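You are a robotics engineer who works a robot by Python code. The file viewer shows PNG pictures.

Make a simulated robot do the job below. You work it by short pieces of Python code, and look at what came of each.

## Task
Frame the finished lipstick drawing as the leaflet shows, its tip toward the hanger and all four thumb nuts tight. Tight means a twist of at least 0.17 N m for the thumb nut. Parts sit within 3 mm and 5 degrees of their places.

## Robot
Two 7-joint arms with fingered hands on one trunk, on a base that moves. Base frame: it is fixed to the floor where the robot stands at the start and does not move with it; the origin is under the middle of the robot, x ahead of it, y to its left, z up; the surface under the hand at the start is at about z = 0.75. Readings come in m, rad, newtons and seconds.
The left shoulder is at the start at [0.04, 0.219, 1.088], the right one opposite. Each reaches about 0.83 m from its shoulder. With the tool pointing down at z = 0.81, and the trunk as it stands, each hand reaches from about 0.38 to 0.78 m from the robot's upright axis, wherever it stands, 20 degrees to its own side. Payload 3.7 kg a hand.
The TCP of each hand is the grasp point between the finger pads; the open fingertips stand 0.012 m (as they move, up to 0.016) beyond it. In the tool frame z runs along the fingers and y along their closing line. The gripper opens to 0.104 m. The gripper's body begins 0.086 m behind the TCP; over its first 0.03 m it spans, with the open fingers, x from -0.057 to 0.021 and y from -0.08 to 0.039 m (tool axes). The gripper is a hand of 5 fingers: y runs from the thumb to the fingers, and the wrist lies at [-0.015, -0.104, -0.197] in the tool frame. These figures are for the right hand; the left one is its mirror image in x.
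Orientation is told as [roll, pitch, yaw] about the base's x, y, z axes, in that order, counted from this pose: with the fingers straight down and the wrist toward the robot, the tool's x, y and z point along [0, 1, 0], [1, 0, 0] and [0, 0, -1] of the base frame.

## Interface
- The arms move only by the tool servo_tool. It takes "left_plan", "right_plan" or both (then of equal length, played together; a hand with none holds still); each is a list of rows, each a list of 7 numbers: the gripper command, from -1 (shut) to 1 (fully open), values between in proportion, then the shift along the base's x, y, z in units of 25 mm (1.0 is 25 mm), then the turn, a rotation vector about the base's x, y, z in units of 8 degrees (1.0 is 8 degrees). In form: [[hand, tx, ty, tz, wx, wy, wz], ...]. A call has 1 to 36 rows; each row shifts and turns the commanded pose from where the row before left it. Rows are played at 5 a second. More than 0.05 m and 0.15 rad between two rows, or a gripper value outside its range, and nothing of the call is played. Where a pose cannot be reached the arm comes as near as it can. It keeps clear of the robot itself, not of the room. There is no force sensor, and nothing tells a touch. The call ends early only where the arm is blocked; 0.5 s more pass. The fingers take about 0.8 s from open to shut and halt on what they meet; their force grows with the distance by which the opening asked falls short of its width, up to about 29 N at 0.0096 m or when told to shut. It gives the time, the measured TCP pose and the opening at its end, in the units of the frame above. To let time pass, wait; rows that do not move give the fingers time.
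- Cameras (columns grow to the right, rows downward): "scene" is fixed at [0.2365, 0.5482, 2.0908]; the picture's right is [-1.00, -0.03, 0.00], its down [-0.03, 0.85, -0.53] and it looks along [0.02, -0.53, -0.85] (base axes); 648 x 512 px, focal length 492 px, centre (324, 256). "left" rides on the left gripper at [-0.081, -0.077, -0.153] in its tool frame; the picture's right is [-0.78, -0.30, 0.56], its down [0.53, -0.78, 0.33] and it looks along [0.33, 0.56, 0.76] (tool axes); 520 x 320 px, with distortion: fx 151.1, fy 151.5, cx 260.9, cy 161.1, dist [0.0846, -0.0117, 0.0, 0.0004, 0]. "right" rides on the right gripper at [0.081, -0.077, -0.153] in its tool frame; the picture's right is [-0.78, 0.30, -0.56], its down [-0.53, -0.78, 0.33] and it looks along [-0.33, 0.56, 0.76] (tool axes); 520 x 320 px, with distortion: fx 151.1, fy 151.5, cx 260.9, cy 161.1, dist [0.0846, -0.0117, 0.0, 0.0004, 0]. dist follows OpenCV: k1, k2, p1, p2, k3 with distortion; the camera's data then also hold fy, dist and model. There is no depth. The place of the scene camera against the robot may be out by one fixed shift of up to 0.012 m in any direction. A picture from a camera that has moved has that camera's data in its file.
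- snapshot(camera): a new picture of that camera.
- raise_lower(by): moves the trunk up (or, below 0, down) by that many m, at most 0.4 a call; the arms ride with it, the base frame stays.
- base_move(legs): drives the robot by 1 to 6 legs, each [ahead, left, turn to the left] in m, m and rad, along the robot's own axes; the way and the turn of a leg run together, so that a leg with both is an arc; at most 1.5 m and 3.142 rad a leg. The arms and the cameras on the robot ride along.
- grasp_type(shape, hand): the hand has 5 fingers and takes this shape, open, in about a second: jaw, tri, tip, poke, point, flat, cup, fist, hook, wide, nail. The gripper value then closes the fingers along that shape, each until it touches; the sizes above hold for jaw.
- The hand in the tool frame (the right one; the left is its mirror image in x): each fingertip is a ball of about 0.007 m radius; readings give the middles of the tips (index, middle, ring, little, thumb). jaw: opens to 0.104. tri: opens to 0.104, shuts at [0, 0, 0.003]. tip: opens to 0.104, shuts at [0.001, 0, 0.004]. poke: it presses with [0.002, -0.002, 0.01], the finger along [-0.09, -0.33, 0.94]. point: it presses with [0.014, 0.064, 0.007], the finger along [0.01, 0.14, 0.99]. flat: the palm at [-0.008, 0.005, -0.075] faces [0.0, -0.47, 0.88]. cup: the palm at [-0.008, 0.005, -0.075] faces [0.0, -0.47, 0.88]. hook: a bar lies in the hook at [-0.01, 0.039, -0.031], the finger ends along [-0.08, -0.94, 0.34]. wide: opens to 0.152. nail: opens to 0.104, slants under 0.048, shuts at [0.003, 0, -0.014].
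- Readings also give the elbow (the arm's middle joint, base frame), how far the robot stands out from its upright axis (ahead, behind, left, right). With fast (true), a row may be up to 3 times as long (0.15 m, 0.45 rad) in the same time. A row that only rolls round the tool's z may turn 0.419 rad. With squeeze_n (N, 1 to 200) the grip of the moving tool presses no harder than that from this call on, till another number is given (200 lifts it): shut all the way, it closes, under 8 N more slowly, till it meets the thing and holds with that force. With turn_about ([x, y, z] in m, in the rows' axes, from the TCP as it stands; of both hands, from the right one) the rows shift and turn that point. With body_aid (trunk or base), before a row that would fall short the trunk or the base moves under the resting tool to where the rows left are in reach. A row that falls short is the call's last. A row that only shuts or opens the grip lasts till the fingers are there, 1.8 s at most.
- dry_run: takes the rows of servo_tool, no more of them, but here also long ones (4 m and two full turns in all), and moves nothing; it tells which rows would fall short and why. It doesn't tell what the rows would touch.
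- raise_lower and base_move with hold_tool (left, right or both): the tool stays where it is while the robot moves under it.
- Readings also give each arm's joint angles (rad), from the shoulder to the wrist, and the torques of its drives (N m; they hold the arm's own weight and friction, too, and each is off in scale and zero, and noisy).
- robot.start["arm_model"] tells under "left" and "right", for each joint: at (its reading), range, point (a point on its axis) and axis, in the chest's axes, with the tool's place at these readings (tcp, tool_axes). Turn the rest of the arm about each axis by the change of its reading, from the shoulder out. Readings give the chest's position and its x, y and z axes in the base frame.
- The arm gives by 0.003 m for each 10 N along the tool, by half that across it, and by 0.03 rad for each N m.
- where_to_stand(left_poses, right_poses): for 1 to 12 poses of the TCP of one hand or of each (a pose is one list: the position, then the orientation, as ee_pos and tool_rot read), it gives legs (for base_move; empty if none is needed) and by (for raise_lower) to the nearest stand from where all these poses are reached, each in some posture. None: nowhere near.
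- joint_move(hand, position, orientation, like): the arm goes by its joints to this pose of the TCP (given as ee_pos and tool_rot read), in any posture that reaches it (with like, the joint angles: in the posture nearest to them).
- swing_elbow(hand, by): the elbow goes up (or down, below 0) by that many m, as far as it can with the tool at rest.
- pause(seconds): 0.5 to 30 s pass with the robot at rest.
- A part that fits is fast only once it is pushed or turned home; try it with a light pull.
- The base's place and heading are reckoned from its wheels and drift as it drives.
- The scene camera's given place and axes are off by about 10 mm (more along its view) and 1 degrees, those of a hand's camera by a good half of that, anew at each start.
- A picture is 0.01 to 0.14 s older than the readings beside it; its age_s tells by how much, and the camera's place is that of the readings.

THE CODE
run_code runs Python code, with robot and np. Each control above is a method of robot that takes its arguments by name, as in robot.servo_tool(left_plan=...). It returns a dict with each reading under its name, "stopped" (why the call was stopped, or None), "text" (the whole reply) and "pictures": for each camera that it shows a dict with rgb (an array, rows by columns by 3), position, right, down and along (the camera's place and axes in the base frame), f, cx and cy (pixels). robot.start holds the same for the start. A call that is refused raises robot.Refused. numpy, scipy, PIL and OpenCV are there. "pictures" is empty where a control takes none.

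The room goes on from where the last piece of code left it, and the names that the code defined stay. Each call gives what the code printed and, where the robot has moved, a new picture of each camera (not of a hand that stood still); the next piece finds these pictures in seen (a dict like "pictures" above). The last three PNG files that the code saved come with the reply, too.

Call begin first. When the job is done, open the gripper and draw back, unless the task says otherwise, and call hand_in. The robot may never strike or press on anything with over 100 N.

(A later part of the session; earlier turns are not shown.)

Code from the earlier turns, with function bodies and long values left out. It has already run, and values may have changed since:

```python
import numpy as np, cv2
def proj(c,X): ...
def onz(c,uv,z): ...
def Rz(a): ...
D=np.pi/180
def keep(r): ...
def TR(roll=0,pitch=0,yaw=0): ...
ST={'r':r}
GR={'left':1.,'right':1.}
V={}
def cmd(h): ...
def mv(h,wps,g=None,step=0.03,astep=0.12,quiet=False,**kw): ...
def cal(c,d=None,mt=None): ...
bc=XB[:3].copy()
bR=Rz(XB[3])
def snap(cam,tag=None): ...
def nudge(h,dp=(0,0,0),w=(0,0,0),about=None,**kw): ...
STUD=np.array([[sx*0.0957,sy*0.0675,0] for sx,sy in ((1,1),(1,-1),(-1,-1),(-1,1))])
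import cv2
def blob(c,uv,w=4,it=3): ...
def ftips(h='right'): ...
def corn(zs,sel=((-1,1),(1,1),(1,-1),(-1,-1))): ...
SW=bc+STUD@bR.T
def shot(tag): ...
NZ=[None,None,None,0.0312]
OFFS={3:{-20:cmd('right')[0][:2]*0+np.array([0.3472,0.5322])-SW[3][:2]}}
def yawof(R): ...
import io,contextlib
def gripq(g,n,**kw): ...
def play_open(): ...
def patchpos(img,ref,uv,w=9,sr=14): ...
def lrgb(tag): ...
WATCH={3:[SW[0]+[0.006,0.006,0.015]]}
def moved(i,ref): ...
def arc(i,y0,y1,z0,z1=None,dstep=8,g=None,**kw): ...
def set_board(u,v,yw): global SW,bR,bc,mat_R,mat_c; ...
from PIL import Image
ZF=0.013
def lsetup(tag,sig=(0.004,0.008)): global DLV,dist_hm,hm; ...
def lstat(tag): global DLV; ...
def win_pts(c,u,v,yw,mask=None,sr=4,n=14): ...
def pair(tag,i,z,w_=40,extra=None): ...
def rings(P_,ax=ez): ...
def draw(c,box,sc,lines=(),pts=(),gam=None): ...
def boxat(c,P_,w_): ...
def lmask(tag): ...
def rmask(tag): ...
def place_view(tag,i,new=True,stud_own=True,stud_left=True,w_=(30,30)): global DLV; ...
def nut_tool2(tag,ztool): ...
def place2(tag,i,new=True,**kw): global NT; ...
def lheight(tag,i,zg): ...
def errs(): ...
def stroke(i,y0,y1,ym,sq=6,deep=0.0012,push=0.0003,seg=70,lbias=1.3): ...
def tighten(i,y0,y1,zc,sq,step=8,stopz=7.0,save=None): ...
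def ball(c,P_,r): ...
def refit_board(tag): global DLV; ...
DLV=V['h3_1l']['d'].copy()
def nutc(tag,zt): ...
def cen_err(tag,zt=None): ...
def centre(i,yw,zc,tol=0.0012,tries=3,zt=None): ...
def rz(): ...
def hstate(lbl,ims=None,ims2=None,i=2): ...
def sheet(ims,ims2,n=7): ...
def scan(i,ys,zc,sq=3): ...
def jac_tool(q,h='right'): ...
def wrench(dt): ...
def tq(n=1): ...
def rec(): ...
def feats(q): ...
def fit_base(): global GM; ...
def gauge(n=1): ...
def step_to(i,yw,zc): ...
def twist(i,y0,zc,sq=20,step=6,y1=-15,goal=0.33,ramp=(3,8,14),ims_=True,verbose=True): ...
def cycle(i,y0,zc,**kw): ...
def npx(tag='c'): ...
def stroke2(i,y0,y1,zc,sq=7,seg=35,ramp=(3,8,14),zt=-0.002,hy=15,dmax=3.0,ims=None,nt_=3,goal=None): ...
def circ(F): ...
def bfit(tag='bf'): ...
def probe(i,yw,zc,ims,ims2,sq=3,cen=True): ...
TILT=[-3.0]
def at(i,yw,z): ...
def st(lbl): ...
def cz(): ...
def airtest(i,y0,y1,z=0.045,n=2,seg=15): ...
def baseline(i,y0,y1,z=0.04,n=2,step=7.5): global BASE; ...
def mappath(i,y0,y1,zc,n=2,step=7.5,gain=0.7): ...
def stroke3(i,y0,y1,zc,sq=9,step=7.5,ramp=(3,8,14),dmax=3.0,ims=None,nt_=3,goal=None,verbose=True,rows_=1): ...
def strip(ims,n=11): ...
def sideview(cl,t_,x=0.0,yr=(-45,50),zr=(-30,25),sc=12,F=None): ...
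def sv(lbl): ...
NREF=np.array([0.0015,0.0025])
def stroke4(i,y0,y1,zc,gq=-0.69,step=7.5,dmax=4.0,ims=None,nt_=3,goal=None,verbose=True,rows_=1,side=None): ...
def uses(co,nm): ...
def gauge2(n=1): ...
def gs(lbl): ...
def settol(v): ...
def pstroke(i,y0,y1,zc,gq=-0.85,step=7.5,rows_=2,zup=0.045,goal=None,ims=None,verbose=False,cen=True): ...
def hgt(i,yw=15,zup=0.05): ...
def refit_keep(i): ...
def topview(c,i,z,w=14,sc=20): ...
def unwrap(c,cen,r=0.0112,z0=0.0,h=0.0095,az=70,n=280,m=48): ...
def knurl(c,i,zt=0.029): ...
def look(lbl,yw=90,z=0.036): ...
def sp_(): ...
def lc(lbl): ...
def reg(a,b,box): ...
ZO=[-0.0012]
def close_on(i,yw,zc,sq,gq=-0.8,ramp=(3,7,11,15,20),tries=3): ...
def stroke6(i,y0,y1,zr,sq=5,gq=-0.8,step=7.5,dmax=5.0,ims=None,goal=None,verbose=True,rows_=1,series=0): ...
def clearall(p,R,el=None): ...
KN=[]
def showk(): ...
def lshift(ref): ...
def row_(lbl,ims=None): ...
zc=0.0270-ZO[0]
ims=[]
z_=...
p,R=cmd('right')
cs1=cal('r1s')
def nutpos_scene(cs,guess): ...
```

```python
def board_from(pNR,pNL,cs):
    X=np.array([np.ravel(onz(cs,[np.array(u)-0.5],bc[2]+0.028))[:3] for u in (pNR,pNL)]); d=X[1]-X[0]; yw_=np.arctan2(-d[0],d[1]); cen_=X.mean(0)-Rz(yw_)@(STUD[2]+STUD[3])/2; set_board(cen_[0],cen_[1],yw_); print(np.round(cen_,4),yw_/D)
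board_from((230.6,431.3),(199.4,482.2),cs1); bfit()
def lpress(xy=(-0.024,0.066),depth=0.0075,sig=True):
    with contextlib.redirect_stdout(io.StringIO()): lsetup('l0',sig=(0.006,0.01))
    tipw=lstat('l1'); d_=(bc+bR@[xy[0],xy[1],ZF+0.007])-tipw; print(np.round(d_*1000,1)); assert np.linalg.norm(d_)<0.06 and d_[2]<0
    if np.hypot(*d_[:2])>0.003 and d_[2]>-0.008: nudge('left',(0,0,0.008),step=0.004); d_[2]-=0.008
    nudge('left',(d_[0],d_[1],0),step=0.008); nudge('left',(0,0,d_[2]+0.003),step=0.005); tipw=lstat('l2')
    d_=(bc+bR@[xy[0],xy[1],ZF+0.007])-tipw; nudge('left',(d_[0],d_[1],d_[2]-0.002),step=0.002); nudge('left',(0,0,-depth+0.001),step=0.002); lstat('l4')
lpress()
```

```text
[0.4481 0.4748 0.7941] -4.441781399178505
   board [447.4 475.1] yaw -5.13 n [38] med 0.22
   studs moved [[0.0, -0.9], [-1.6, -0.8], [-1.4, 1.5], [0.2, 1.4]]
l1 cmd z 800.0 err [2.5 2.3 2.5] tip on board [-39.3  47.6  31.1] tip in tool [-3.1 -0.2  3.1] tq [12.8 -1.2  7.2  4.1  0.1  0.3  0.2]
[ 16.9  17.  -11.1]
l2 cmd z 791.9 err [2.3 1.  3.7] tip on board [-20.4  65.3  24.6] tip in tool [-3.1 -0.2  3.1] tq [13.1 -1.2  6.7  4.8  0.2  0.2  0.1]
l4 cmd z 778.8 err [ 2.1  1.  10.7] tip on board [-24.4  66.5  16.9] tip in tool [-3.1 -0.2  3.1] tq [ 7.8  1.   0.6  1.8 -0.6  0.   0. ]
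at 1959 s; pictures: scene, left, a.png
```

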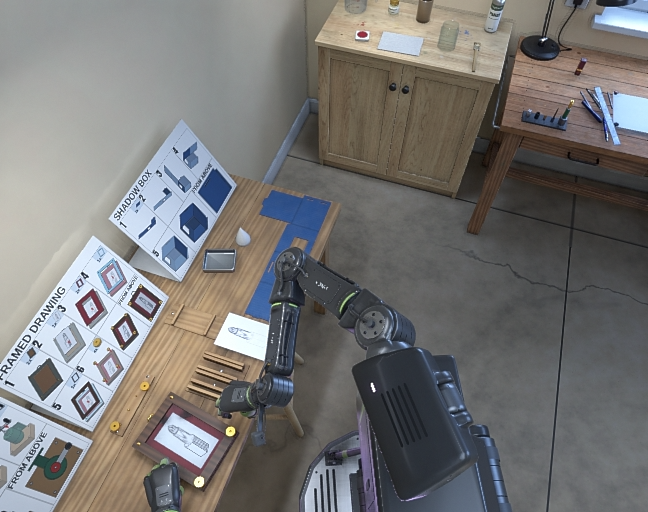

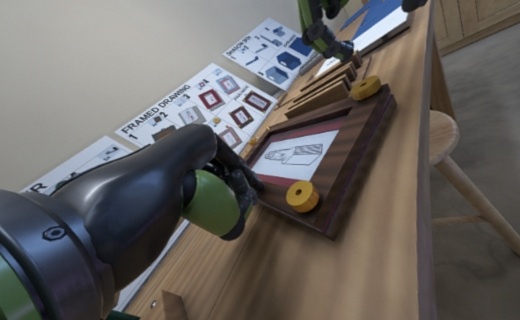

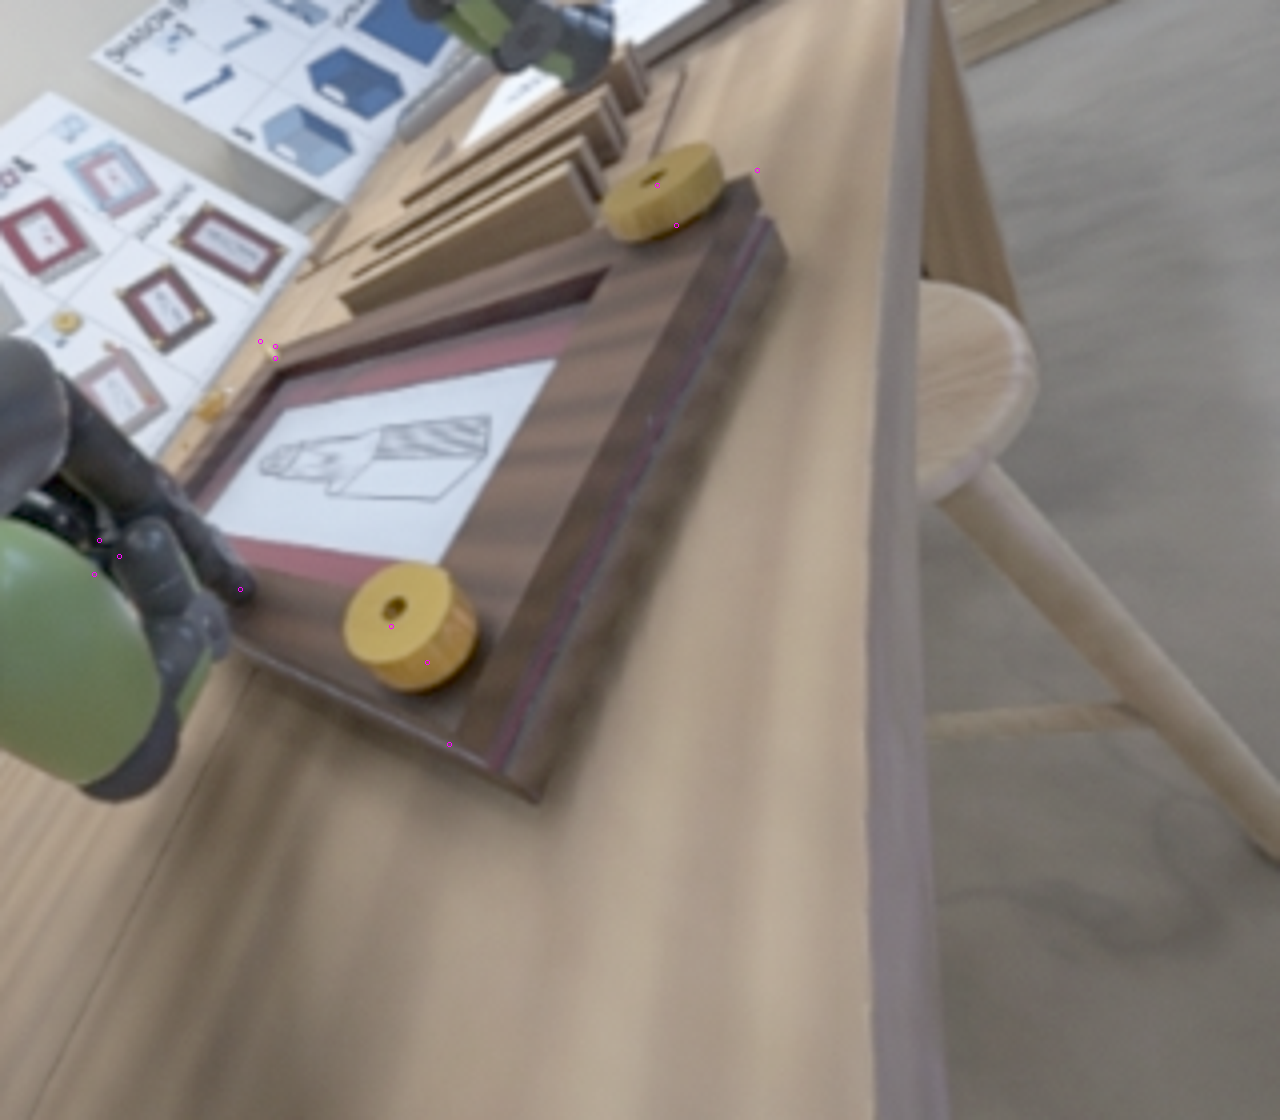

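```python
WATCH[2]=[SW[3]+[0,0,0.028]]
def goto_nut(i,yw,zr,step=7.5):
    zc=zr-ZO[0]; yc=yawof(cmd('right')[1])
    if GR['right']<-0.5: play_open()
    if rz()>0.036:
        mv('right',[at(i,yc,0.046)],step=0.01,quiet=True,g=-0.3); snap('right','c'); e,n_=cen_err('c',0.046+ZO[0]-NZ[i]); assert 150<n_<450 and np.linalg.norm(e)<0.012,('lost the nut',e,n_)
        for kk in OFFS[i]: OFFS[i][kk]=OFFS[i][kk]+0.9*e
    mv('right',[at(i,yc,zc+0.004)],step=0.005,quiet=True); ez=[errs()[0][2]]; arc(i,yc,yw+step,zc+0.004); ez.append(errs()[0][2]); step_to(i,yw,zc); ez.append(errs()[0][2]); ZO[0]=0.7*ZO[0]+0.3*np.mean(ez)/1000
    for k in range(4):
        snap('right','c'); e,n_=cen_err('c',zr-NZ[i]); assert 200<n_<450 and np.linalg.norm(e)<0.008,('lost the nut',e,n_)
        for kk in OFFS[i]: OFFS[i][kk]=OFFS[i][kk]+(0.7 if np.linalg.norm(e)>0.001 else 0.2)*e
        if np.linalg.norm(e)<0.001: break
        step_to(i,yw,zc)
    return zc
def row_(lbl,ims=None):
    w=gauge2(); t_=np.array(ST['r']['right_joint torques']); n1,a1=npx(); F=ftips()*1000; sp=F[:2,1].mean()-F[4,1]; ep,ew=errs(); ls=lshift('refl')[0]
    print('  %-8s'%lbl,'nut %s span %.1f open %.1f read %.1f ye %.2f t567 %s Mz %.2f F %s tips %s'%(np.round(n1,1),sp,1000*ST['r']['right_opening'],rz()*1000,ew[2],np.round(t_[4:],2),w[5],np.round(w[:3],0),np.round(F[[0,1,4]],1).tolist()),ls[0])
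    if ims is not None: cl=cal('w'); ims.append(np.vstack([draw(cal('c'),(238,162,292,218),4),draw(cl,boxat(cl,SW[2]+[0,0,0.026],27),4)]))
    return rz(),n1,w[5]
zc=goto_nut(2,30,0.0268); shot('ref'); ims=[]; z_,n0,m_=row_('open',ims); ok=True
for g_ in (-0.5,-0.6,-0.67,-0.74):
    gripq(g_,2,squeeze_n=200); keep(robot.pause(seconds=0.7)); z_,n1,m_=row_('g %.2f'%g_,ims)
    if z_>0.0305 or np.linalg.norm(n1-n0)>3.5: ok=False; break
if ok:
    for y_ in (22.5,15,7.5,0,-7.5):
        step_to(2,y_,zc); z_,n1,m_=row_('y %.1f'%y_,ims)
        if z_>0.0305 or np.linalg.norm(n1-n0)>4: break
play_open(); row_('open',ims); strip(ims,6)
```

```text
open     nut [0.9 3. ] span 50.6 open 36.3 read 27.6 ye 0.50 t567 [-0.73  0.2  -0.06] Mz -0.06 F [ 0.  0. -0.] tips [[9.1, 24.8, 4.0], [-8.9, 24.8, 3.1], [-0.7, -25.8, 3.4]] [0.0, -0.0]
  g -0.50  nut [1.3 2. ] span 41.0 open 25.1 read 26.5 ye 0.50 t567 [-0.67  0.06 -0.06] Mz -0.04 F [-0. -1.  1.] tips [[8.4, 20.1, 3.9], [-9.0, 20.0, 3.9], [0.6, -21.0, 2.6]] [0.0, -0.0]
  g -0.60  nut [1.4 2.6] span 34.6 open 21.8 read 26.5 ye 0.50 t567 [-0.69 -0.12 -0.07] Mz -0.02 F [-1.  1.  3.] tips [[8.1, 18.3, 4.0], [-9.2, 16.6, 3.2], [-0.1, -17.1, 1.6]] [-0.1, -0.1]
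  g -0.67  nut [ 4.3 -1.3] span 33.0 open 17.5 read 32.5 ye 0.21 t567 [ 0.11 -0.13 -0.18] Mz -0.08 F [-0. -1.  7.] tips [[9.1, 16.4, 4.0], [-8.8, 14.8, 3.7], [-1.8, -17.4, 3.3]] [-1.3, 0.1]
  open     nut [0.9 2.9] span 51.7 open 36.7 read 26.9 ye 0.10 t567 [-0.78  0.12  0.  ] Mz 0.01 F [ 0. -0. -1.] tips [[9.0, 25.4, 4.2], [-9.3, 25.8, 4.1], [0.8, -26.1, 3.6]] [0.1, -0.1]
at 1973 s; pictures: scene, right, a.png
```

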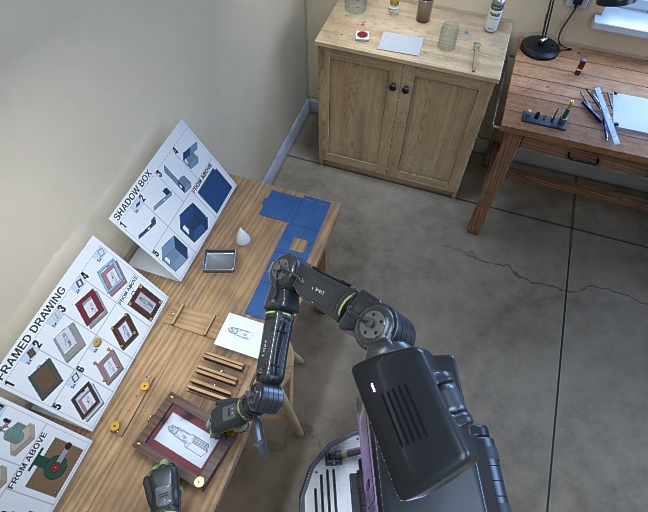

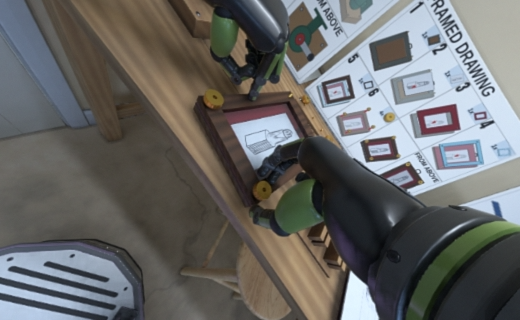

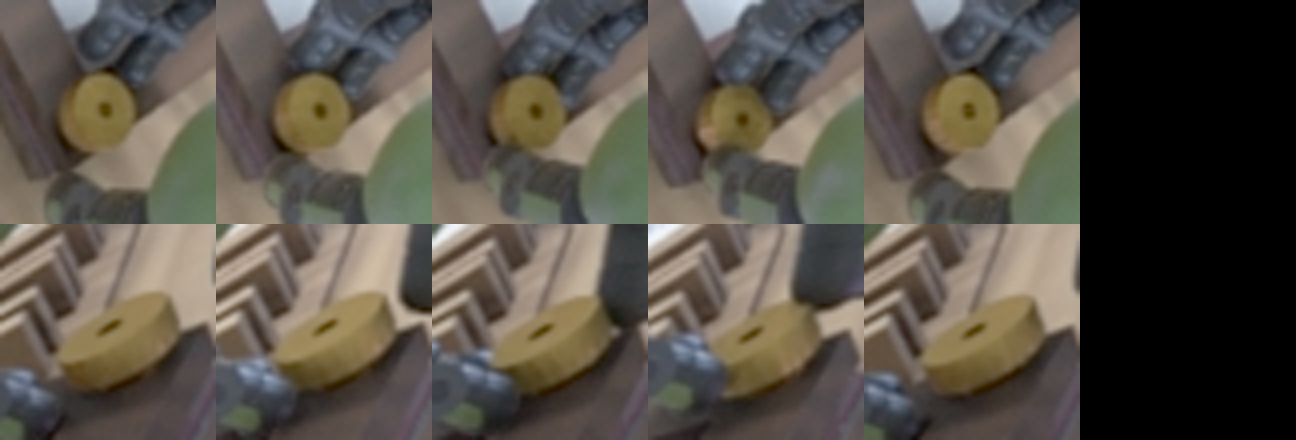

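```python
def wedge(i,y0,y1,g_,zr=0.027,ims=None,step=7.5):
    zc=goto_nut(i,y0,0.030); zc=zr-ZO[0]; mv('right',[at(i,y0,0.044)],step=0.005,quiet=True); gripq(g_,3,squeeze_n=200); keep(robot.pause(seconds=0.7)); shot('ref'); row_('above',ims)
    mv('right',[at(i,y0,zc)],step=0.003,quiet=True); z_,n0,m_=row_('down',ims)
    for y_ in np.arange(y0-step,y1-0.1,-step):
        step_to(i,y_,zc); z_,n1,m_=row_('y %.1f'%y_,ims)
        if np.linalg.norm(lshift('refl')[0][0])>4: break
    return y_,zc
ims=[]; y_,zc=wedge(2,52.5,-7.5,-0.74,ims=ims)
for k in range(3): keep(robot.pause(seconds=0.5)); row_('held')
play_open(); row_('open',ims); strip(ims,6)
```

```text
above    nut [10.9 -4.2] span 27.2 open 12.1 read 41.3 ye 0.11 t567 [-0.61  0.41  0.  ] Mz 0.01 F [-0. -1. -1.] tips [[8.0, 12.5, 4.1], [-8.6, 12.8, 4.0], [0.0, -14.6, 2.4]] [-0.0, -0.0]
  down     nut [ 4.6 -0.2] span 31.1 open 13.4 read 29.4 ye 0.17 t567 [-0.09 -0.03 -0.07] Mz 0.01 F [ 0. -2.  4.] tips [[8.6, 14.7, 4.9], [-8.9, 13.4, 3.6], [0.1, -17.0, 4.4]] [-1.0, 0.2]
  y 45.0   nut [2.  1.3] span 31.7 open 13.2 read 27.9 ye 0.45 t567 [-0.15 -0.03 -0.11] Mz -0.04 F [-0. -0.  7.] tips [[8.6, 14.7, 4.9], [-9.0, 14.7, 3.5], [0.1, -17.0, 4.4]] [-0.2, -0.2]
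  y 37.5   nut [1.2 1.4] span 31.7 open 13.2 read 27.5 ye 0.27 t567 [-0.09  0.06 -0.1 ] Mz -0.04 F [ 0. -2.  4.] tips [[8.6, 14.7, 4.9], [-9.0, 14.7, 3.5], [-0.6, -17.0, 4.4]] [-0.1, -0.3]
  y 30.0   nut [0.9 1.8] span 33.1 open 13.2 read 28.0 ye 0.15 t567 [-0.07  0.07 -0.11] Mz -0.06 F [ 0. -2.  4.] tips [[8.6, 14.7, 4.9], [-8.8, 16.2, 4.0], [-1.6, -17.7, 2.8]] [0.3, -0.6]
  y 22.5   nut [1.4 1.5] span 33.1 open 13.2 read 28.0 ye 0.37 t567 [-0.06 -0.05 -0.09] Mz -0.02 F [-0. -1.  6.] tips [[8.6, 14.7, 4.9], [-8.8, 16.2, 4.0], [-1.6, -17.7, 2.8]] [0.5, -0.6]
  y 15.0   nut [1.6 1.9] span 33.1 open 13.2 read 29.1 ye 0.14 t567 [ 0.03 -0.09 -0.04] Mz 0.05 F [-0. -2.  5.] tips [[8.6, 14.7, 4.9], [-8.8, 16.2, 4.0], [-1.6, -17.7, 2.8]] [0.4, -0.8]
  y 7.5    nut [0.9 2.1] span 33.4 open 13.2 read 27.8 ye 0.25 t567 [ 0.2   0.09 -0.11] Mz -0.04 F [-0. -2.  5.] tips [[8.6, 14.7, 4.9], [-8.9, 16.6, 5.1], [-1.6, -17.7, 2.8]] [0.2, -0.8]
  y 0.0    nut [1.5 2.1] span 31.4 open 13.3 read 27.9 ye 0.36 t567 [ 0.38 -0.13 -0.11] Mz 0.03 F [-1. -2.  6.] tips [[8.6, 14.7, 4.9], [-8.8, 17.2, 4.9], [-0.7, -15.5, 2.6]] [0.3, -0.7]
  y -7.5   nut [1.2 2.4] span 31.9 open 13.4 read 28.8 ye 0.53 t567 [ 0.58 -0.05 -0.13] Mz 0.02 F [-1. -2.  8.] tips [[8.6, 14.7, 4.9], [-8.8, 17.2, 4.9], [0.2, -16.0, 3.3]] [0.3, -1.0]
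  held     nut [1.3 2. ] span 31.9 open 13.4 read 28.8 ye 0.53 t567 [ 0.44 -0.14 -0.04] Mz 0.12 F [-1. -3.  6.] tips [[8.6, 14.7, 4.9], [-8.8, 17.2, 4.9], [0.2, -16.0, 3.3]] [0.4, -1.1]
  held     nut [1.3 2.4] span 31.9 open 13.3 read 28.8 ye 0.53 t567 [ 0.48 -0.17 -0.14] Mz 0.01 F [-2. -3.  6.] tips [[8.6, 14.7, 4.9], [-8.8, 17.2, 4.9], [0.2, -16.0, 3.3]] [0.4, -1.1]
  held     nut [1.2 2.1] span 31.9 open 13.3 read 28.8 ye 0.53 t567 [ 0.31 -0.11 -0.14] Mz -0.01 F [-1. -3.  5.] tips [[8.6, 14.7, 4.9], [-8.8, 17.2, 4.9], [0.2, -16.0, 3.3]] [0.3, -1.1]
  open     nut [1.3 4. ] span 52.4 open 35.3 read 26.3 ye 0.12 t567 [-0.69 -0.2  -0.07] Mz -0.07 F [-0. -0.  0.] tips [[8.8, 25.3, 3.5], [-8.8, 26.4, 4.0], [-1.1, -26.5, 3.6]] [0.4, -1.0]
at 1988 s; pictures: scene, right, a.png
```

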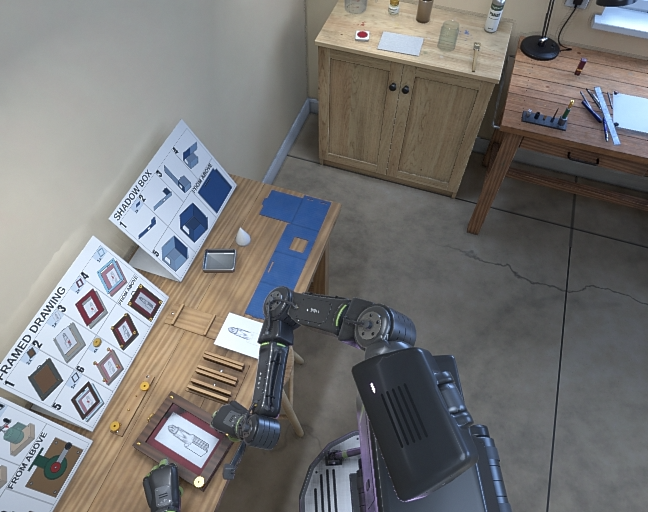

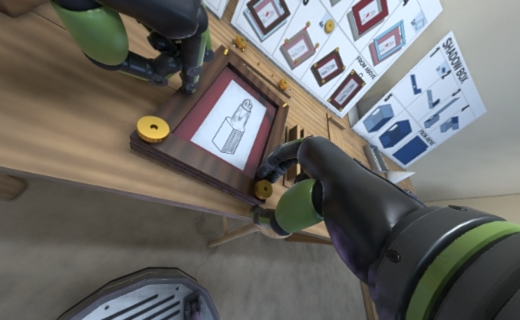

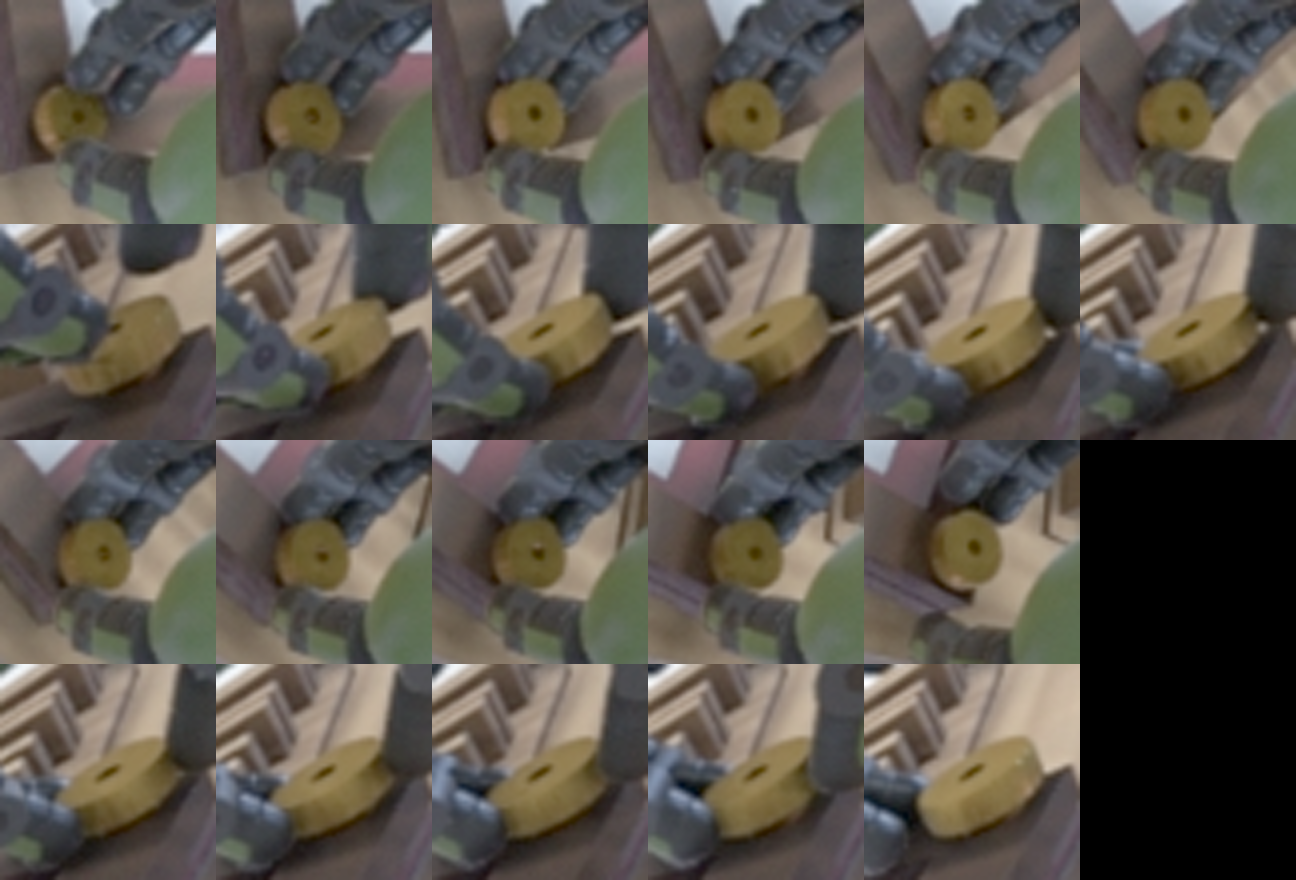

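```python
def wstroke(i,y0,y1,g_=-0.74,zr=0.0265,step=7.5,rows_=2,zup=0.044,cen=True,verbose=False,ims=None,goal=None):
    t_0=ST['r']['time_s']; yc=yawof(cmd('right')[1]); sg=np.sign(y1-y0)
    if GR['right']<-0.5 and rz()<0.036: play_open()
    mv('right',[at(i,yc,zup)],step=0.006,quiet=True,g=-0.3); shot('ref'); arc(i,yc,y0-sg*step,zup); ez=[errs()[0][2]]; step_to(i,y0,zup); ez.append(errs()[0][2])
    for k in range(3):
        snap('right','c'); e,n_=cen_err('c',zup+ZO[0]-NZ[i]); assert 170<n_<450 and np.linalg.norm(e)<0.008,('lost the nut',e,n_)
        for kk in OFFS[i]: OFFS[i][kk]=OFFS[i][kk]+(0.7 if np.linalg.norm(e)>0.0012 else 0.3)*e
        if np.linalg.norm(e)<0.0012: break
        step_to(i,y0,zup)
    ZO[0]=0.75*ZO[0]+0.25*np.mean(ez)/1000; zc=zr-ZO[0]
    gripq(g_,2,squeeze_n=200); keep(robot.pause(seconds=0.5)); mv('right',[at(i,y0,zc)],step=0.004,quiet=True)
    ys=np.arange(y0,y1+0.1*sg,sg*step*rows_); why='end'; rows=[]; W_=[]; EZ=[]; SP=[]; NN=[]
    for k,y_ in enumerate(ys):
        if k: arc(i,ys[k-1],y_,zc,dstep=step+0.01)
        w=gauge2(); t_=np.array(ST['r']['right_joint torques']); n1,a1=npx(); F=ftips()*1000; sp=F[:2,1].mean()-F[4,1]; ep,ew=errs(); W_.append(w); EZ.append(rz()*1000); SP.append(sp); NN.append(n1)
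        rows.append('      %4.0f nut %s span %.1f open %.1f read %.1f ye %.2f t567 %s Mz %.2f F %s tips %s'%(y_,np.round(n1,1),sp,1000*ST['r']['right_opening'],rz()*1000,ew[2],np.round(t_[4:],2),w[5],np.round(w[:3],0),np.round(F[[0,1,4]],1).tolist()))
        if ims is not None: ims.append(draw(cal('c'),(238,160,292,220),3))
        if ST['r']['stopped'] or (k and rz()<0.031 and np.hypot(*(n1-NREF*1000))>5): why='drift'; break
        if goal and len(W_)>2 and np.mean([t[5] for t in W_[-2:]])>goal: why='goal'; break
    play_open(); d_,q_=moved(i,'refl'); W_=np.array(W_); e2,_n=(snap('right','c'),cen_err('c',zr-NZ[i]))[1]
    if why=='end' and np.linalg.norm(e2)<0.005:
        for kk in OFFS[i]: OFFS[i][kk]=OFFS[i][kk]+0.3*e2*np.clip((y0-kk)/(y0-y1),0,1)
    print(why,'e',np.round(e*1000,1),np.round(e2*1000,1),'Mz',np.round(W_[:,5],2).tolist(),'F',np.round(W_[1:,:3].mean(0),1),'read',np.round(EZ,0).astype(int).tolist(),'span %.1f'%np.mean(SP[1:]),'nut',np.round(np.mean(NN[1:],0),1),'moved %.1f %.2f'%(d_,q_),'%.0f s'%(ST['r']['time_s']-t_0))
    if verbose or why=='drift': print('\n'.join(rows))
    return why,W_[:,5],d_
def lcrop(i):
    cl=cal('hhl'); return draw(cl,boxat(cl,SW[i]+[0,0,0.024],22),6)
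hgt(2,-7.5); crops=[lcrop(2)]
for k in range(6):
    r=wstroke(2,60,-15); hgt(2,-15); crops.append(lcrop(2))
    if r[0]!='end' or r[2]>4: break
strip(crops,7)
```

```text
height 30.30 side 0.6 [364.43  82.56] dk 46
end e [ 0.  -0.4] [ 1.4 -1.7] Mz [0.04, 0.01, -0.01, -0.06, 0.01, -0.16] F [ 0.7  0.9 17. ] read [33, 35, 35, 34, 34, 36] span 24.8 nut [ 6.4 -1.8] moved 0.3 0.98 12 s
   height 30.30 side 1.0 [364.39  82.6 ] dk 42
end e [-0.3  0.6] [2.3 0.1] Mz [0.12, 0.01, -0.02, 0.04, 0.03, -0.06] F [ 0.8 -0.8 17.3] read [31, 36, 34, 36, 36, 37] span 24.8 nut [ 7.2 -1.7] moved 1.4 0.99 13 s
   height 30.30 side 0.4 [364.22  82.22] dk 41
end e [ 0.3 -0.4] [0.1 0.8] Mz [-0.01, -0.01, 0.01, 0.05, 0.03, 0.07] F [-0.9 -2.3  4.8] read [29, 29, 29, 29, 29, 29] span 32.3 nut [2.8 1.5] moved 0.1 0.99 17 s
   height 30.20 side 0.3 [364.27  82.22] dk 46
end e [-0.1  0.1] [-0.   0.3] Mz [-0.06, 0.04, -0.04, -0.03, 0.02, 0.04] F [ 1.1 -0.6 17.9] read [35, 36, 36, 36, 35, 36] span 25.8 nut [ 7.5 -3. ] moved 0.2 0.99 12 s
   height 30.20 side 0.1 [364.18  82.26] dk 42
end e [-0.5 -0.4] [ 0.9 -0.7] Mz [-0.09, -0.09, 0.05, 0.03, 0.08, -0.0] F [ 0.1 -2.5  4.2] read [34, 30, 29, 28, 28, 30] span 32.2 nut [2.7 1. ] moved 0.1 0.99 12 s
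   height 30.10 side 0.4 [364.22  82.23] dk 47
end e [-0.2 -0.6] [0.6 0.1] Mz [-0.05, -0.17, 0.05, -0.04, 0.01, -0.01] F [ 1.   0.  16.8] read [31, 37, 36, 35, 36, 35] span 25.8 nut [ 7.2 -2.7] moved 0.0 1.00 13 s
   height 30.20 side 0.2 [364.17  82.23] dk 42
at 2076 s; pictures: scene, right, a.png
```

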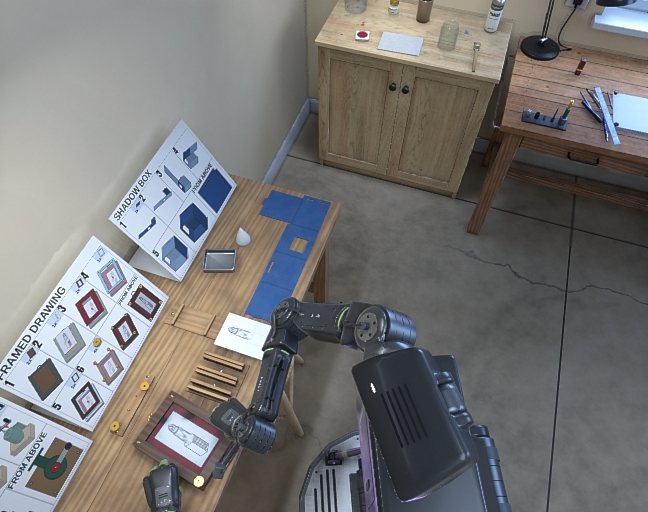

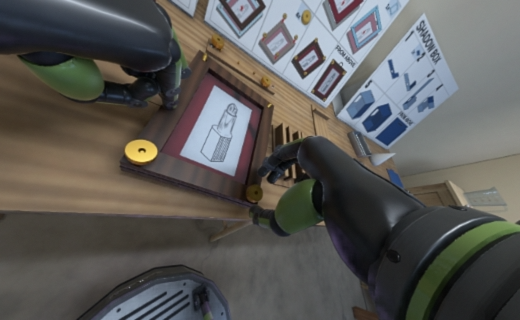

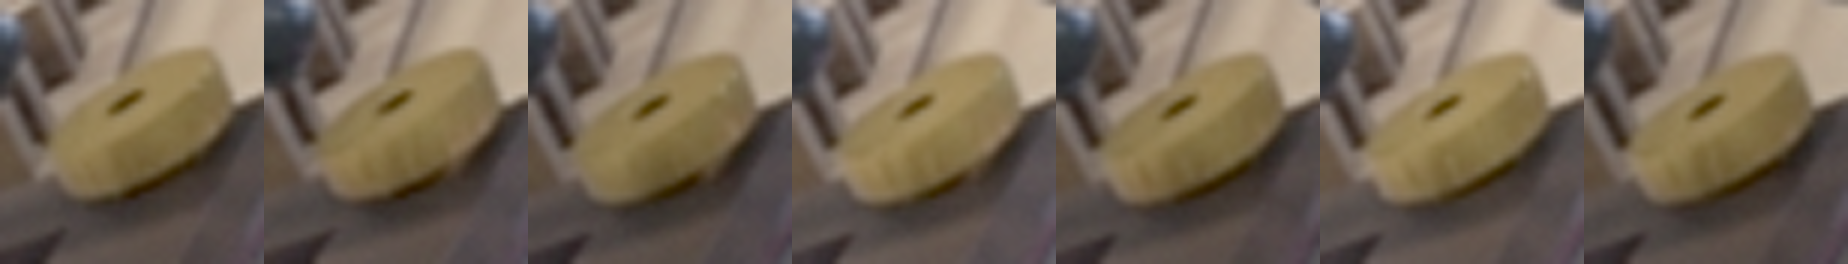

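```python
import matplotlib
```

```text
Traceback (most recent call last):
  File "code322", line 1, in <module>
    import matplotlib
ModuleNotFoundError: No module named 'matplotlib'
at 2076 s; pictures: none, as the robot has not moved
```

```python
def frames(n=5):
    L_=[]
    for k in range(n):
        snap('left','tl'); V['tl']['d']=DLV.copy(); L_.append(np.asarray(cal('tl')['rgb']).astype(np.float32))
        if k<n-1: keep(robot.pause(seconds=0.5))
    c=dict(cal('tl')); c['rgb']=np.mean(L_,0); return c,L_
def ustrip(c,i,zt):
    c8=dict(c); c8['rgb']=np.clip(c['rgb'],0,255).astype(np.uint8); hl,dk=blob(c8,HOLE[i],3,it=4); cen=np.ravel(onz(c,[hl],bc[2]+zt))[:3]; u=unwrap(c,cen,az=80,n=320); v=u.mean(2); v=v-cv2.GaussianBlur(v,(0,0),sigmaX=10,sigmaY=0.1)
    return cv2.resize(np.vstack([np.clip(u*1.6,0,255),np.repeat(np.clip(128+v*20,0,255)[...,None],3,2)]).astype(np.uint8),(1280,144),interpolation=cv2.INTER_CUBIC),v[14:34].mean(0)
HOLE={2:np.array([364.2,82.2])}; cl=cal('hhl'); HOLE[3]=blob(cl,proj(cl,SW[3]+[0,0,0.029])[0],6,it=5)[0]; print(HOLE)
c,L_=frames(4); print([round(float(np.abs(L_[0]-x)[70:100,345:385].mean()),2) for x in L_])
rows=[ustrip(dict(c,rgb=x),2,0.0302)[0] for x in L_[:2]]+[ustrip(c,2,0.0302)[0],ustrip(dict(c,rgb=L_[0]),3,0.029)[0],ustrip(c,3,0.029)[0]]
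Image.fromarray(np.vstack(rows)).save('a.png')
```

```text
{2: array([364.2,  82.2]), 3: array([298.4139, 188.4809])}
[0.0, 1.16, 6.08, 1.82]
at 2077 s; pictures: scene, a.png
```

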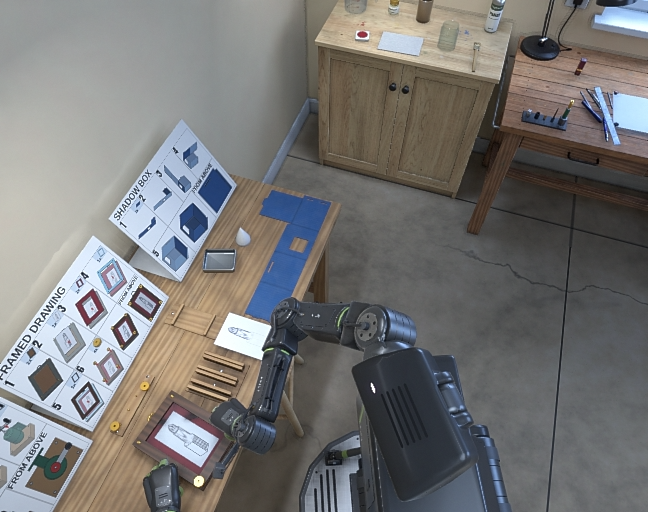

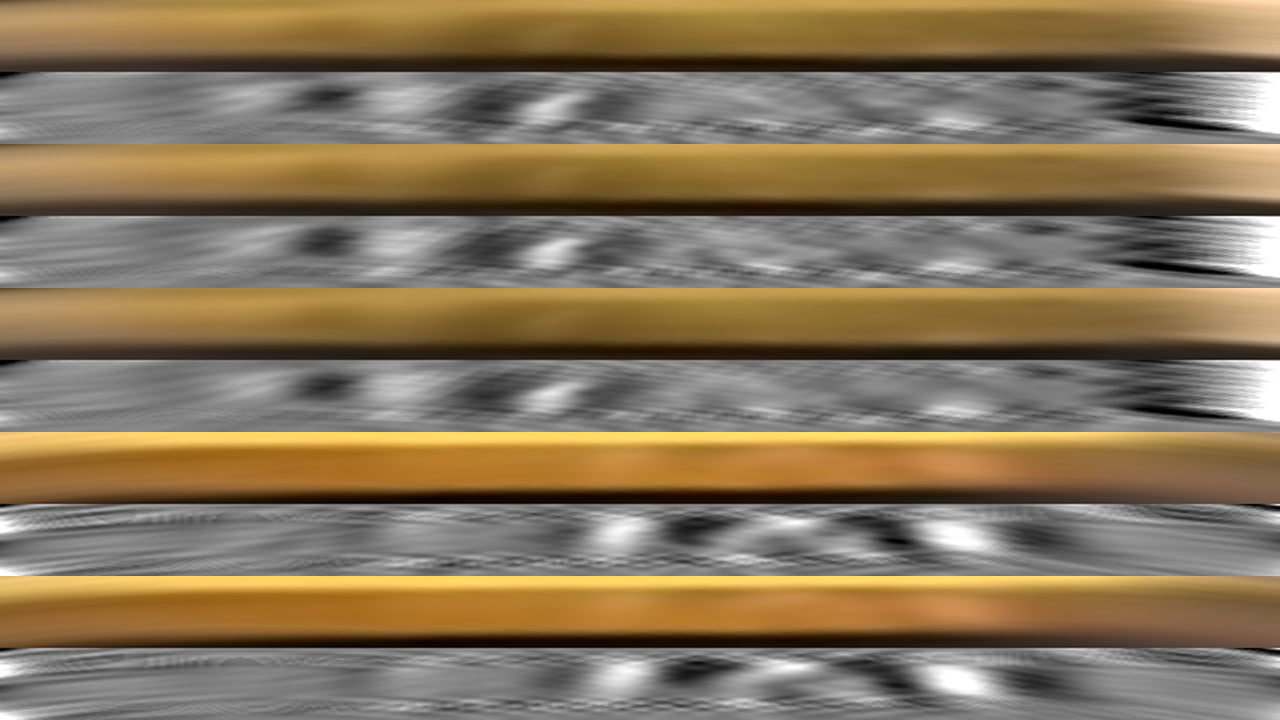

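```python
ROWS=[]
def phase(lbl):
    yc=yawof(cmd('right')[1]); mv('right',[at(2,yc,0.05)],step=0.006,quiet=True,g=-0.3); arc(2,yc,-15,0.05) if abs(yc+15)>1 else None
    snap('left','tl'); V['tl']['d']=DLV.copy(); c=cal('tl'); HOLE[2]=blob(c,HOLE[2],3,it=4)[0]; im,g=ustrip(dict(c,rgb=np.asarray(c['rgb']).astype(np.float32)),2,0.0302)
    a=np.linspace(-80,80,320); m=(a>-58)&(a<0); z=(g[m]*np.exp(-2j*np.pi*a[m]/20)).mean(); print('   ',lbl,'phase %.1f deg amp %.2f'%(-np.angle(z)/2/np.pi*20,abs(z)),np.round(HOLE[2],2)); ROWS.append(im)
phase('start')
for y0,y1 in ((15,7.5),(15,7.5),(15,7.5),(7.5,15),(7.5,15)):
    wstroke(2,y0,y1,g_=-0.70,rows_=1); phase('%g>%g'%(y0,y1))
Image.fromarray(np.vstack(ROWS)).save('a.png')
```

```text
start phase 9.5 deg amp 1.09 [364.17  82.21]
end e [-0.3 -0.8] [ 1.  -0.5] Mz [0.01, -0.01] F [ 1.7 -2.6  3.3] read [28, 27] span 32.6 nut [1.9 2.2] moved 0.0 1.00 7 s
    15>7.5 phase -6.5 deg amp 0.86 [364.12  82.19]
end e [-1.1 -0. ] [ 0.6 -0.3] Mz [0.09, -0.08] F [ 0.8 -0.3 18.7] read [29, 35] span 25.9 nut [ 6.7 -1.1] moved 0.1 1.00 8 s
    15>7.5 phase 3.2 deg amp 0.64 [364.04  82.12]
end e [ 0.3 -0.6] [1.9 0.9] Mz [-0.0, 0.09] F [-0.9 -3.2  4.9] read [28, 27] span 33.8 nut [2.  3.5] moved 0.1 1.00 8 s
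    15>7.5 phase -8.4 deg amp 1.02 [364.05  82.16]
end e [ 0.  -0.3] [1.2 0.1] Mz [0.0, 0.04] F [ 1.6 -1.7  3.9] read [27, 27] span 32.5 nut [2.3 2.3] moved 0.2 0.99 6 s
    7.5>15 phase -5.4 deg amp 0.88 [364.06  82.12]
end e [-1.1 -0.3] [0.7 1.1] Mz [0.03, -0.07] F [-0.5 -1.7  4.5] read [29, 27] span 33.7 nut [2.7 2.5] moved 0.2 0.99 7 s
    7.5>15 phase -5.2 deg amp 0.96 [364.01  82.14]
at 2125 s; pictures: scene, a.png
```

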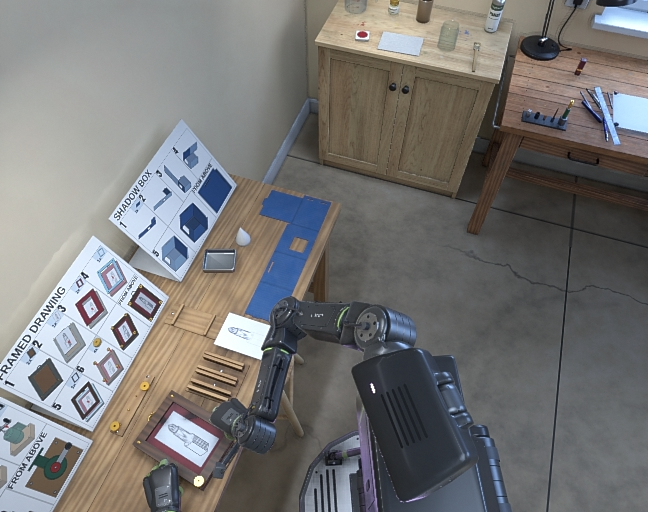

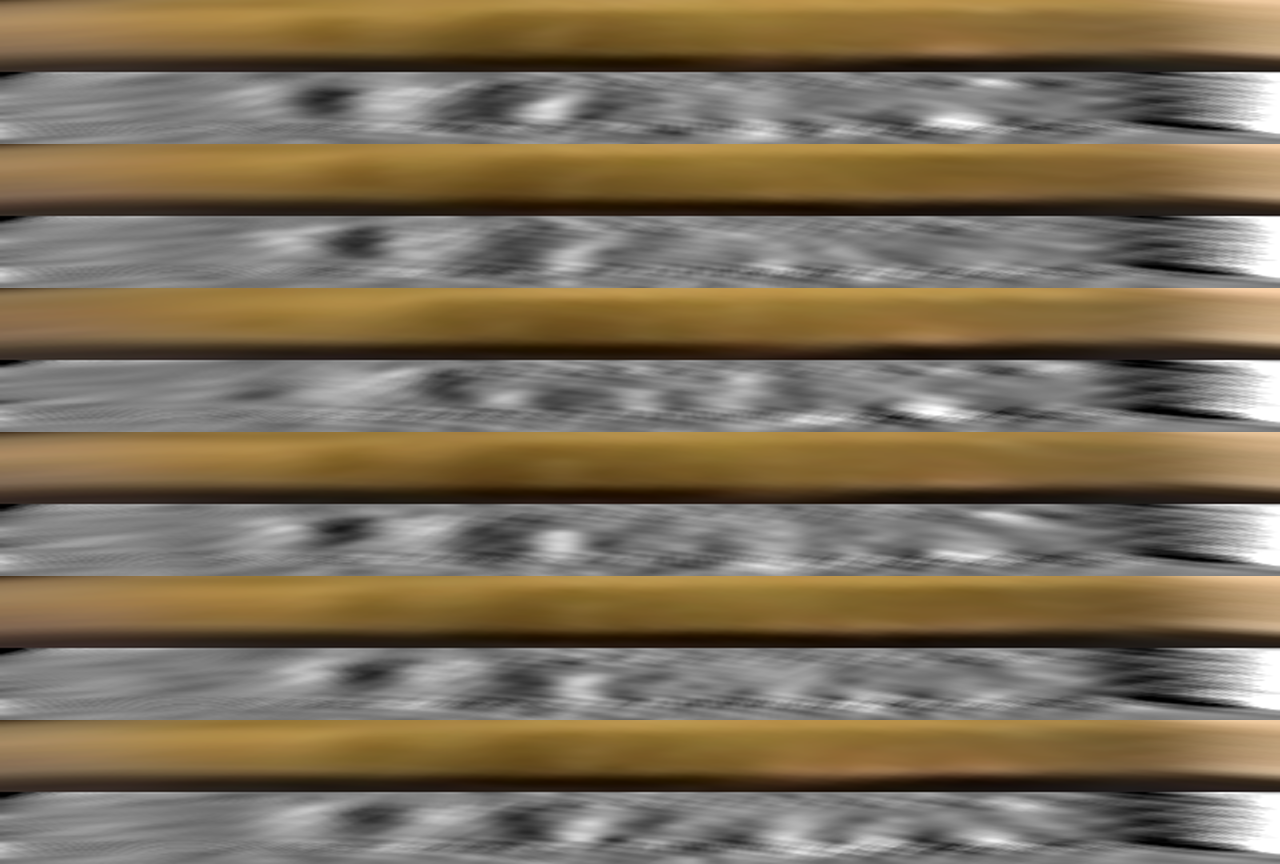

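```python
def lhole(i=2):
    snap('left','tl'); V['tl']['d']=DLV.copy(); c=cal('tl'); h,dk=blob(c,HOLE[i],3,it=5); return h,dk,c
zc=goto_nut(2,7.5,0.030); zc=0.0265-ZO[0]; mv('right',[at(2,7.5,0.044)],step=0.005,quiet=True); gripq(-0.70,2,squeeze_n=200); keep(robot.pause(seconds=0.7)); shot('ref')
mv('right',[at(2,7.5,zc)],step=0.003,quiet=True); crops=[]; bx=(342,56,390,108)
for dz in (0,0.002,0.004,0.006,0.008):
    if dz: mv('right',[at(2,7.5,zc+dz)],step=0.002,quiet=True)
    h,dk,c=lhole(); HOLE[2]=h; F=ftips()*1000; print('dz %.0f read %.1f span %.1f'%(dz*1000,rz()*1000,F[:2,1].mean()-F[4,1]),'hole',np.round(h,2),round(dk),'F',np.round(gauge2(2),2)); crops.append(draw(c,bx,7))
    if h[1]<79.5: break
Image.fromarray(np.hstack(crops)).save('a.png')
```

```text
dz 0 read 29.0 span 33.0 hole [364.27  82.18] 42 F [-0.17 -2.36  3.94 -0.    0.   -0.05]
dz 2 read 30.7 span 32.9 hole [364.05  82.13] 35 F [-0.66 -1.94  3.65 -0.01 -0.   -0.01]
dz 4 read 31.6 span 33.0 hole [364.08  82.16] 36 F [ 0.21 -2.98  4.79 -0.01  0.    0.  ]
dz 6 read 35.2 span 31.8 hole [364.08  82.19] 35 F [ 0.09 -2.95  5.19 -0.01 -0.    0.07]
dz 8 read 36.6 span 31.1 hole [364.08  82.21] 34 F [ 0.06 -1.73  2.37 -0.01  0.    0.08]
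at 2137 s; pictures: scene, right, a.png
```

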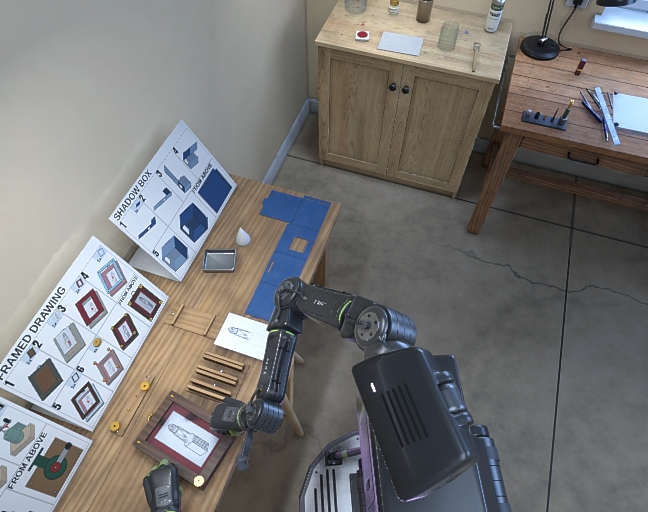

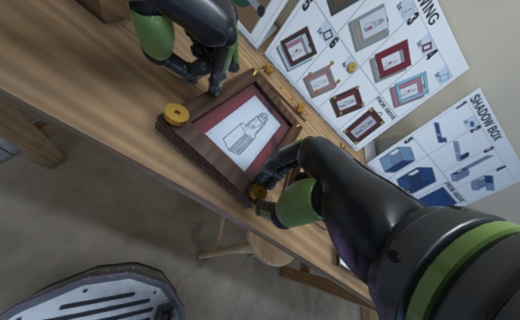

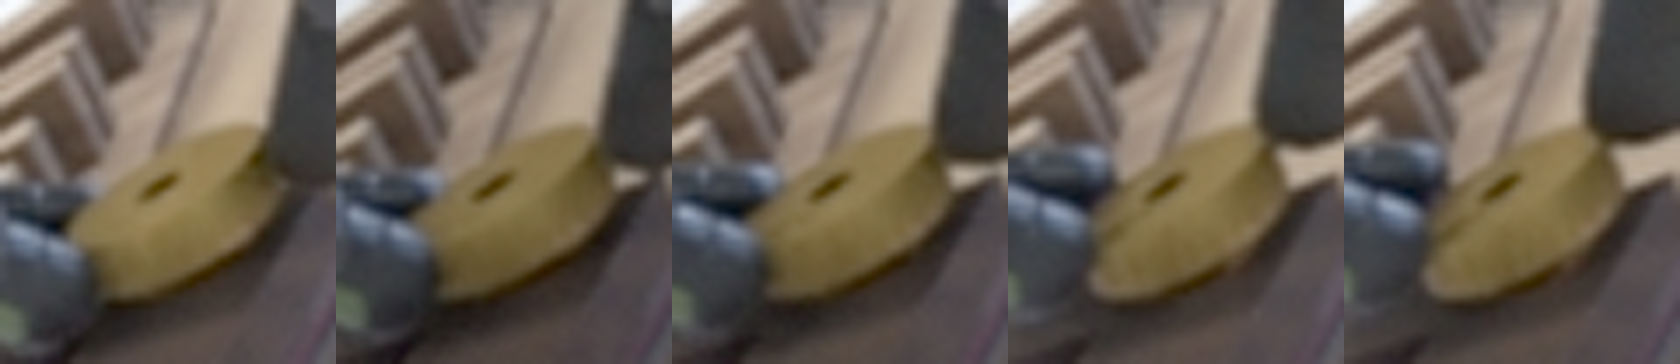

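```python
mv('right',[at(2,7.5,0.044)],step=0.005,quiet=True); gripq(-0.5,2); gripq(-0.75,2,squeeze_n=200); keep(robot.pause(seconds=0.7)); shot('ref')
zc=0.022-ZO[0]; mv('right',[at(2,7.5,zc)],step=0.003,quiet=True); crops=[]
if rz()>0.029: step_to(2,0,zc); step_to(2,7.5,zc)
for dz in (0,0.003,0.005,0.007,0.009,0.011):
    if dz: mv('right',[at(2,7.5,zc+dz)],step=0.002,quiet=True)
    h,dk,c=lhole(); HOLE[2]=h; F=ftips()*1000; print('cmd read %.1f read %.1f span %.1f open %.1f'%(1000*(zc+dz+ZO[0]),rz()*1000,F[:2,1].mean()-F[4,1],1000*ST['r']['right_opening']),'hole',np.round(h,2),round(dk),'F',np.round(gauge2(2),2)); crops.append(draw(c,bx,6))
    if h[1]<79.5: break
Image.fromarray(np.hstack(crops)).save('a.png')
```

```text
cmd read 22.0 read 34.9 span 20.4 open 13.6 hole [365.47  79.65] 5 F [ 0.91 -1.58 24.09 -0.01  0.   -0.11]
cmd read 25.0 read 36.7 span 24.5 open 14.6 hole [362.82  82.69] 36 F [-0.17 -1.03 20.12 -0.01  0.    0.01]
cmd read 27.0 read 37.1 span 26.0 open 14.2 hole [362.81  82.98] 36 F [ 0.94 -1.45 16.2  -0.01  0.   -0.04]
cmd read 29.0 read 37.4 span 25.5 open 12.1 hole [362.85  82.9 ] 34 F [ 0.22 -0.81 15.77 -0.01  0.   -0.05]
cmd read 31.0 read 37.6 span 24.8 open 12.5 hole [362.91  82.88] 35 F [ 0.53 -0.65 12.47 -0.01  0.    0.01]
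cmd read 33.0 read 37.9 span 24.8 open 12.5 hole [363.02  82.77] 36 F [ 0.16 -0.87  8.5  -0.01  0.   -0.03]
at 2151 s; pictures: scene, right, a.png
```

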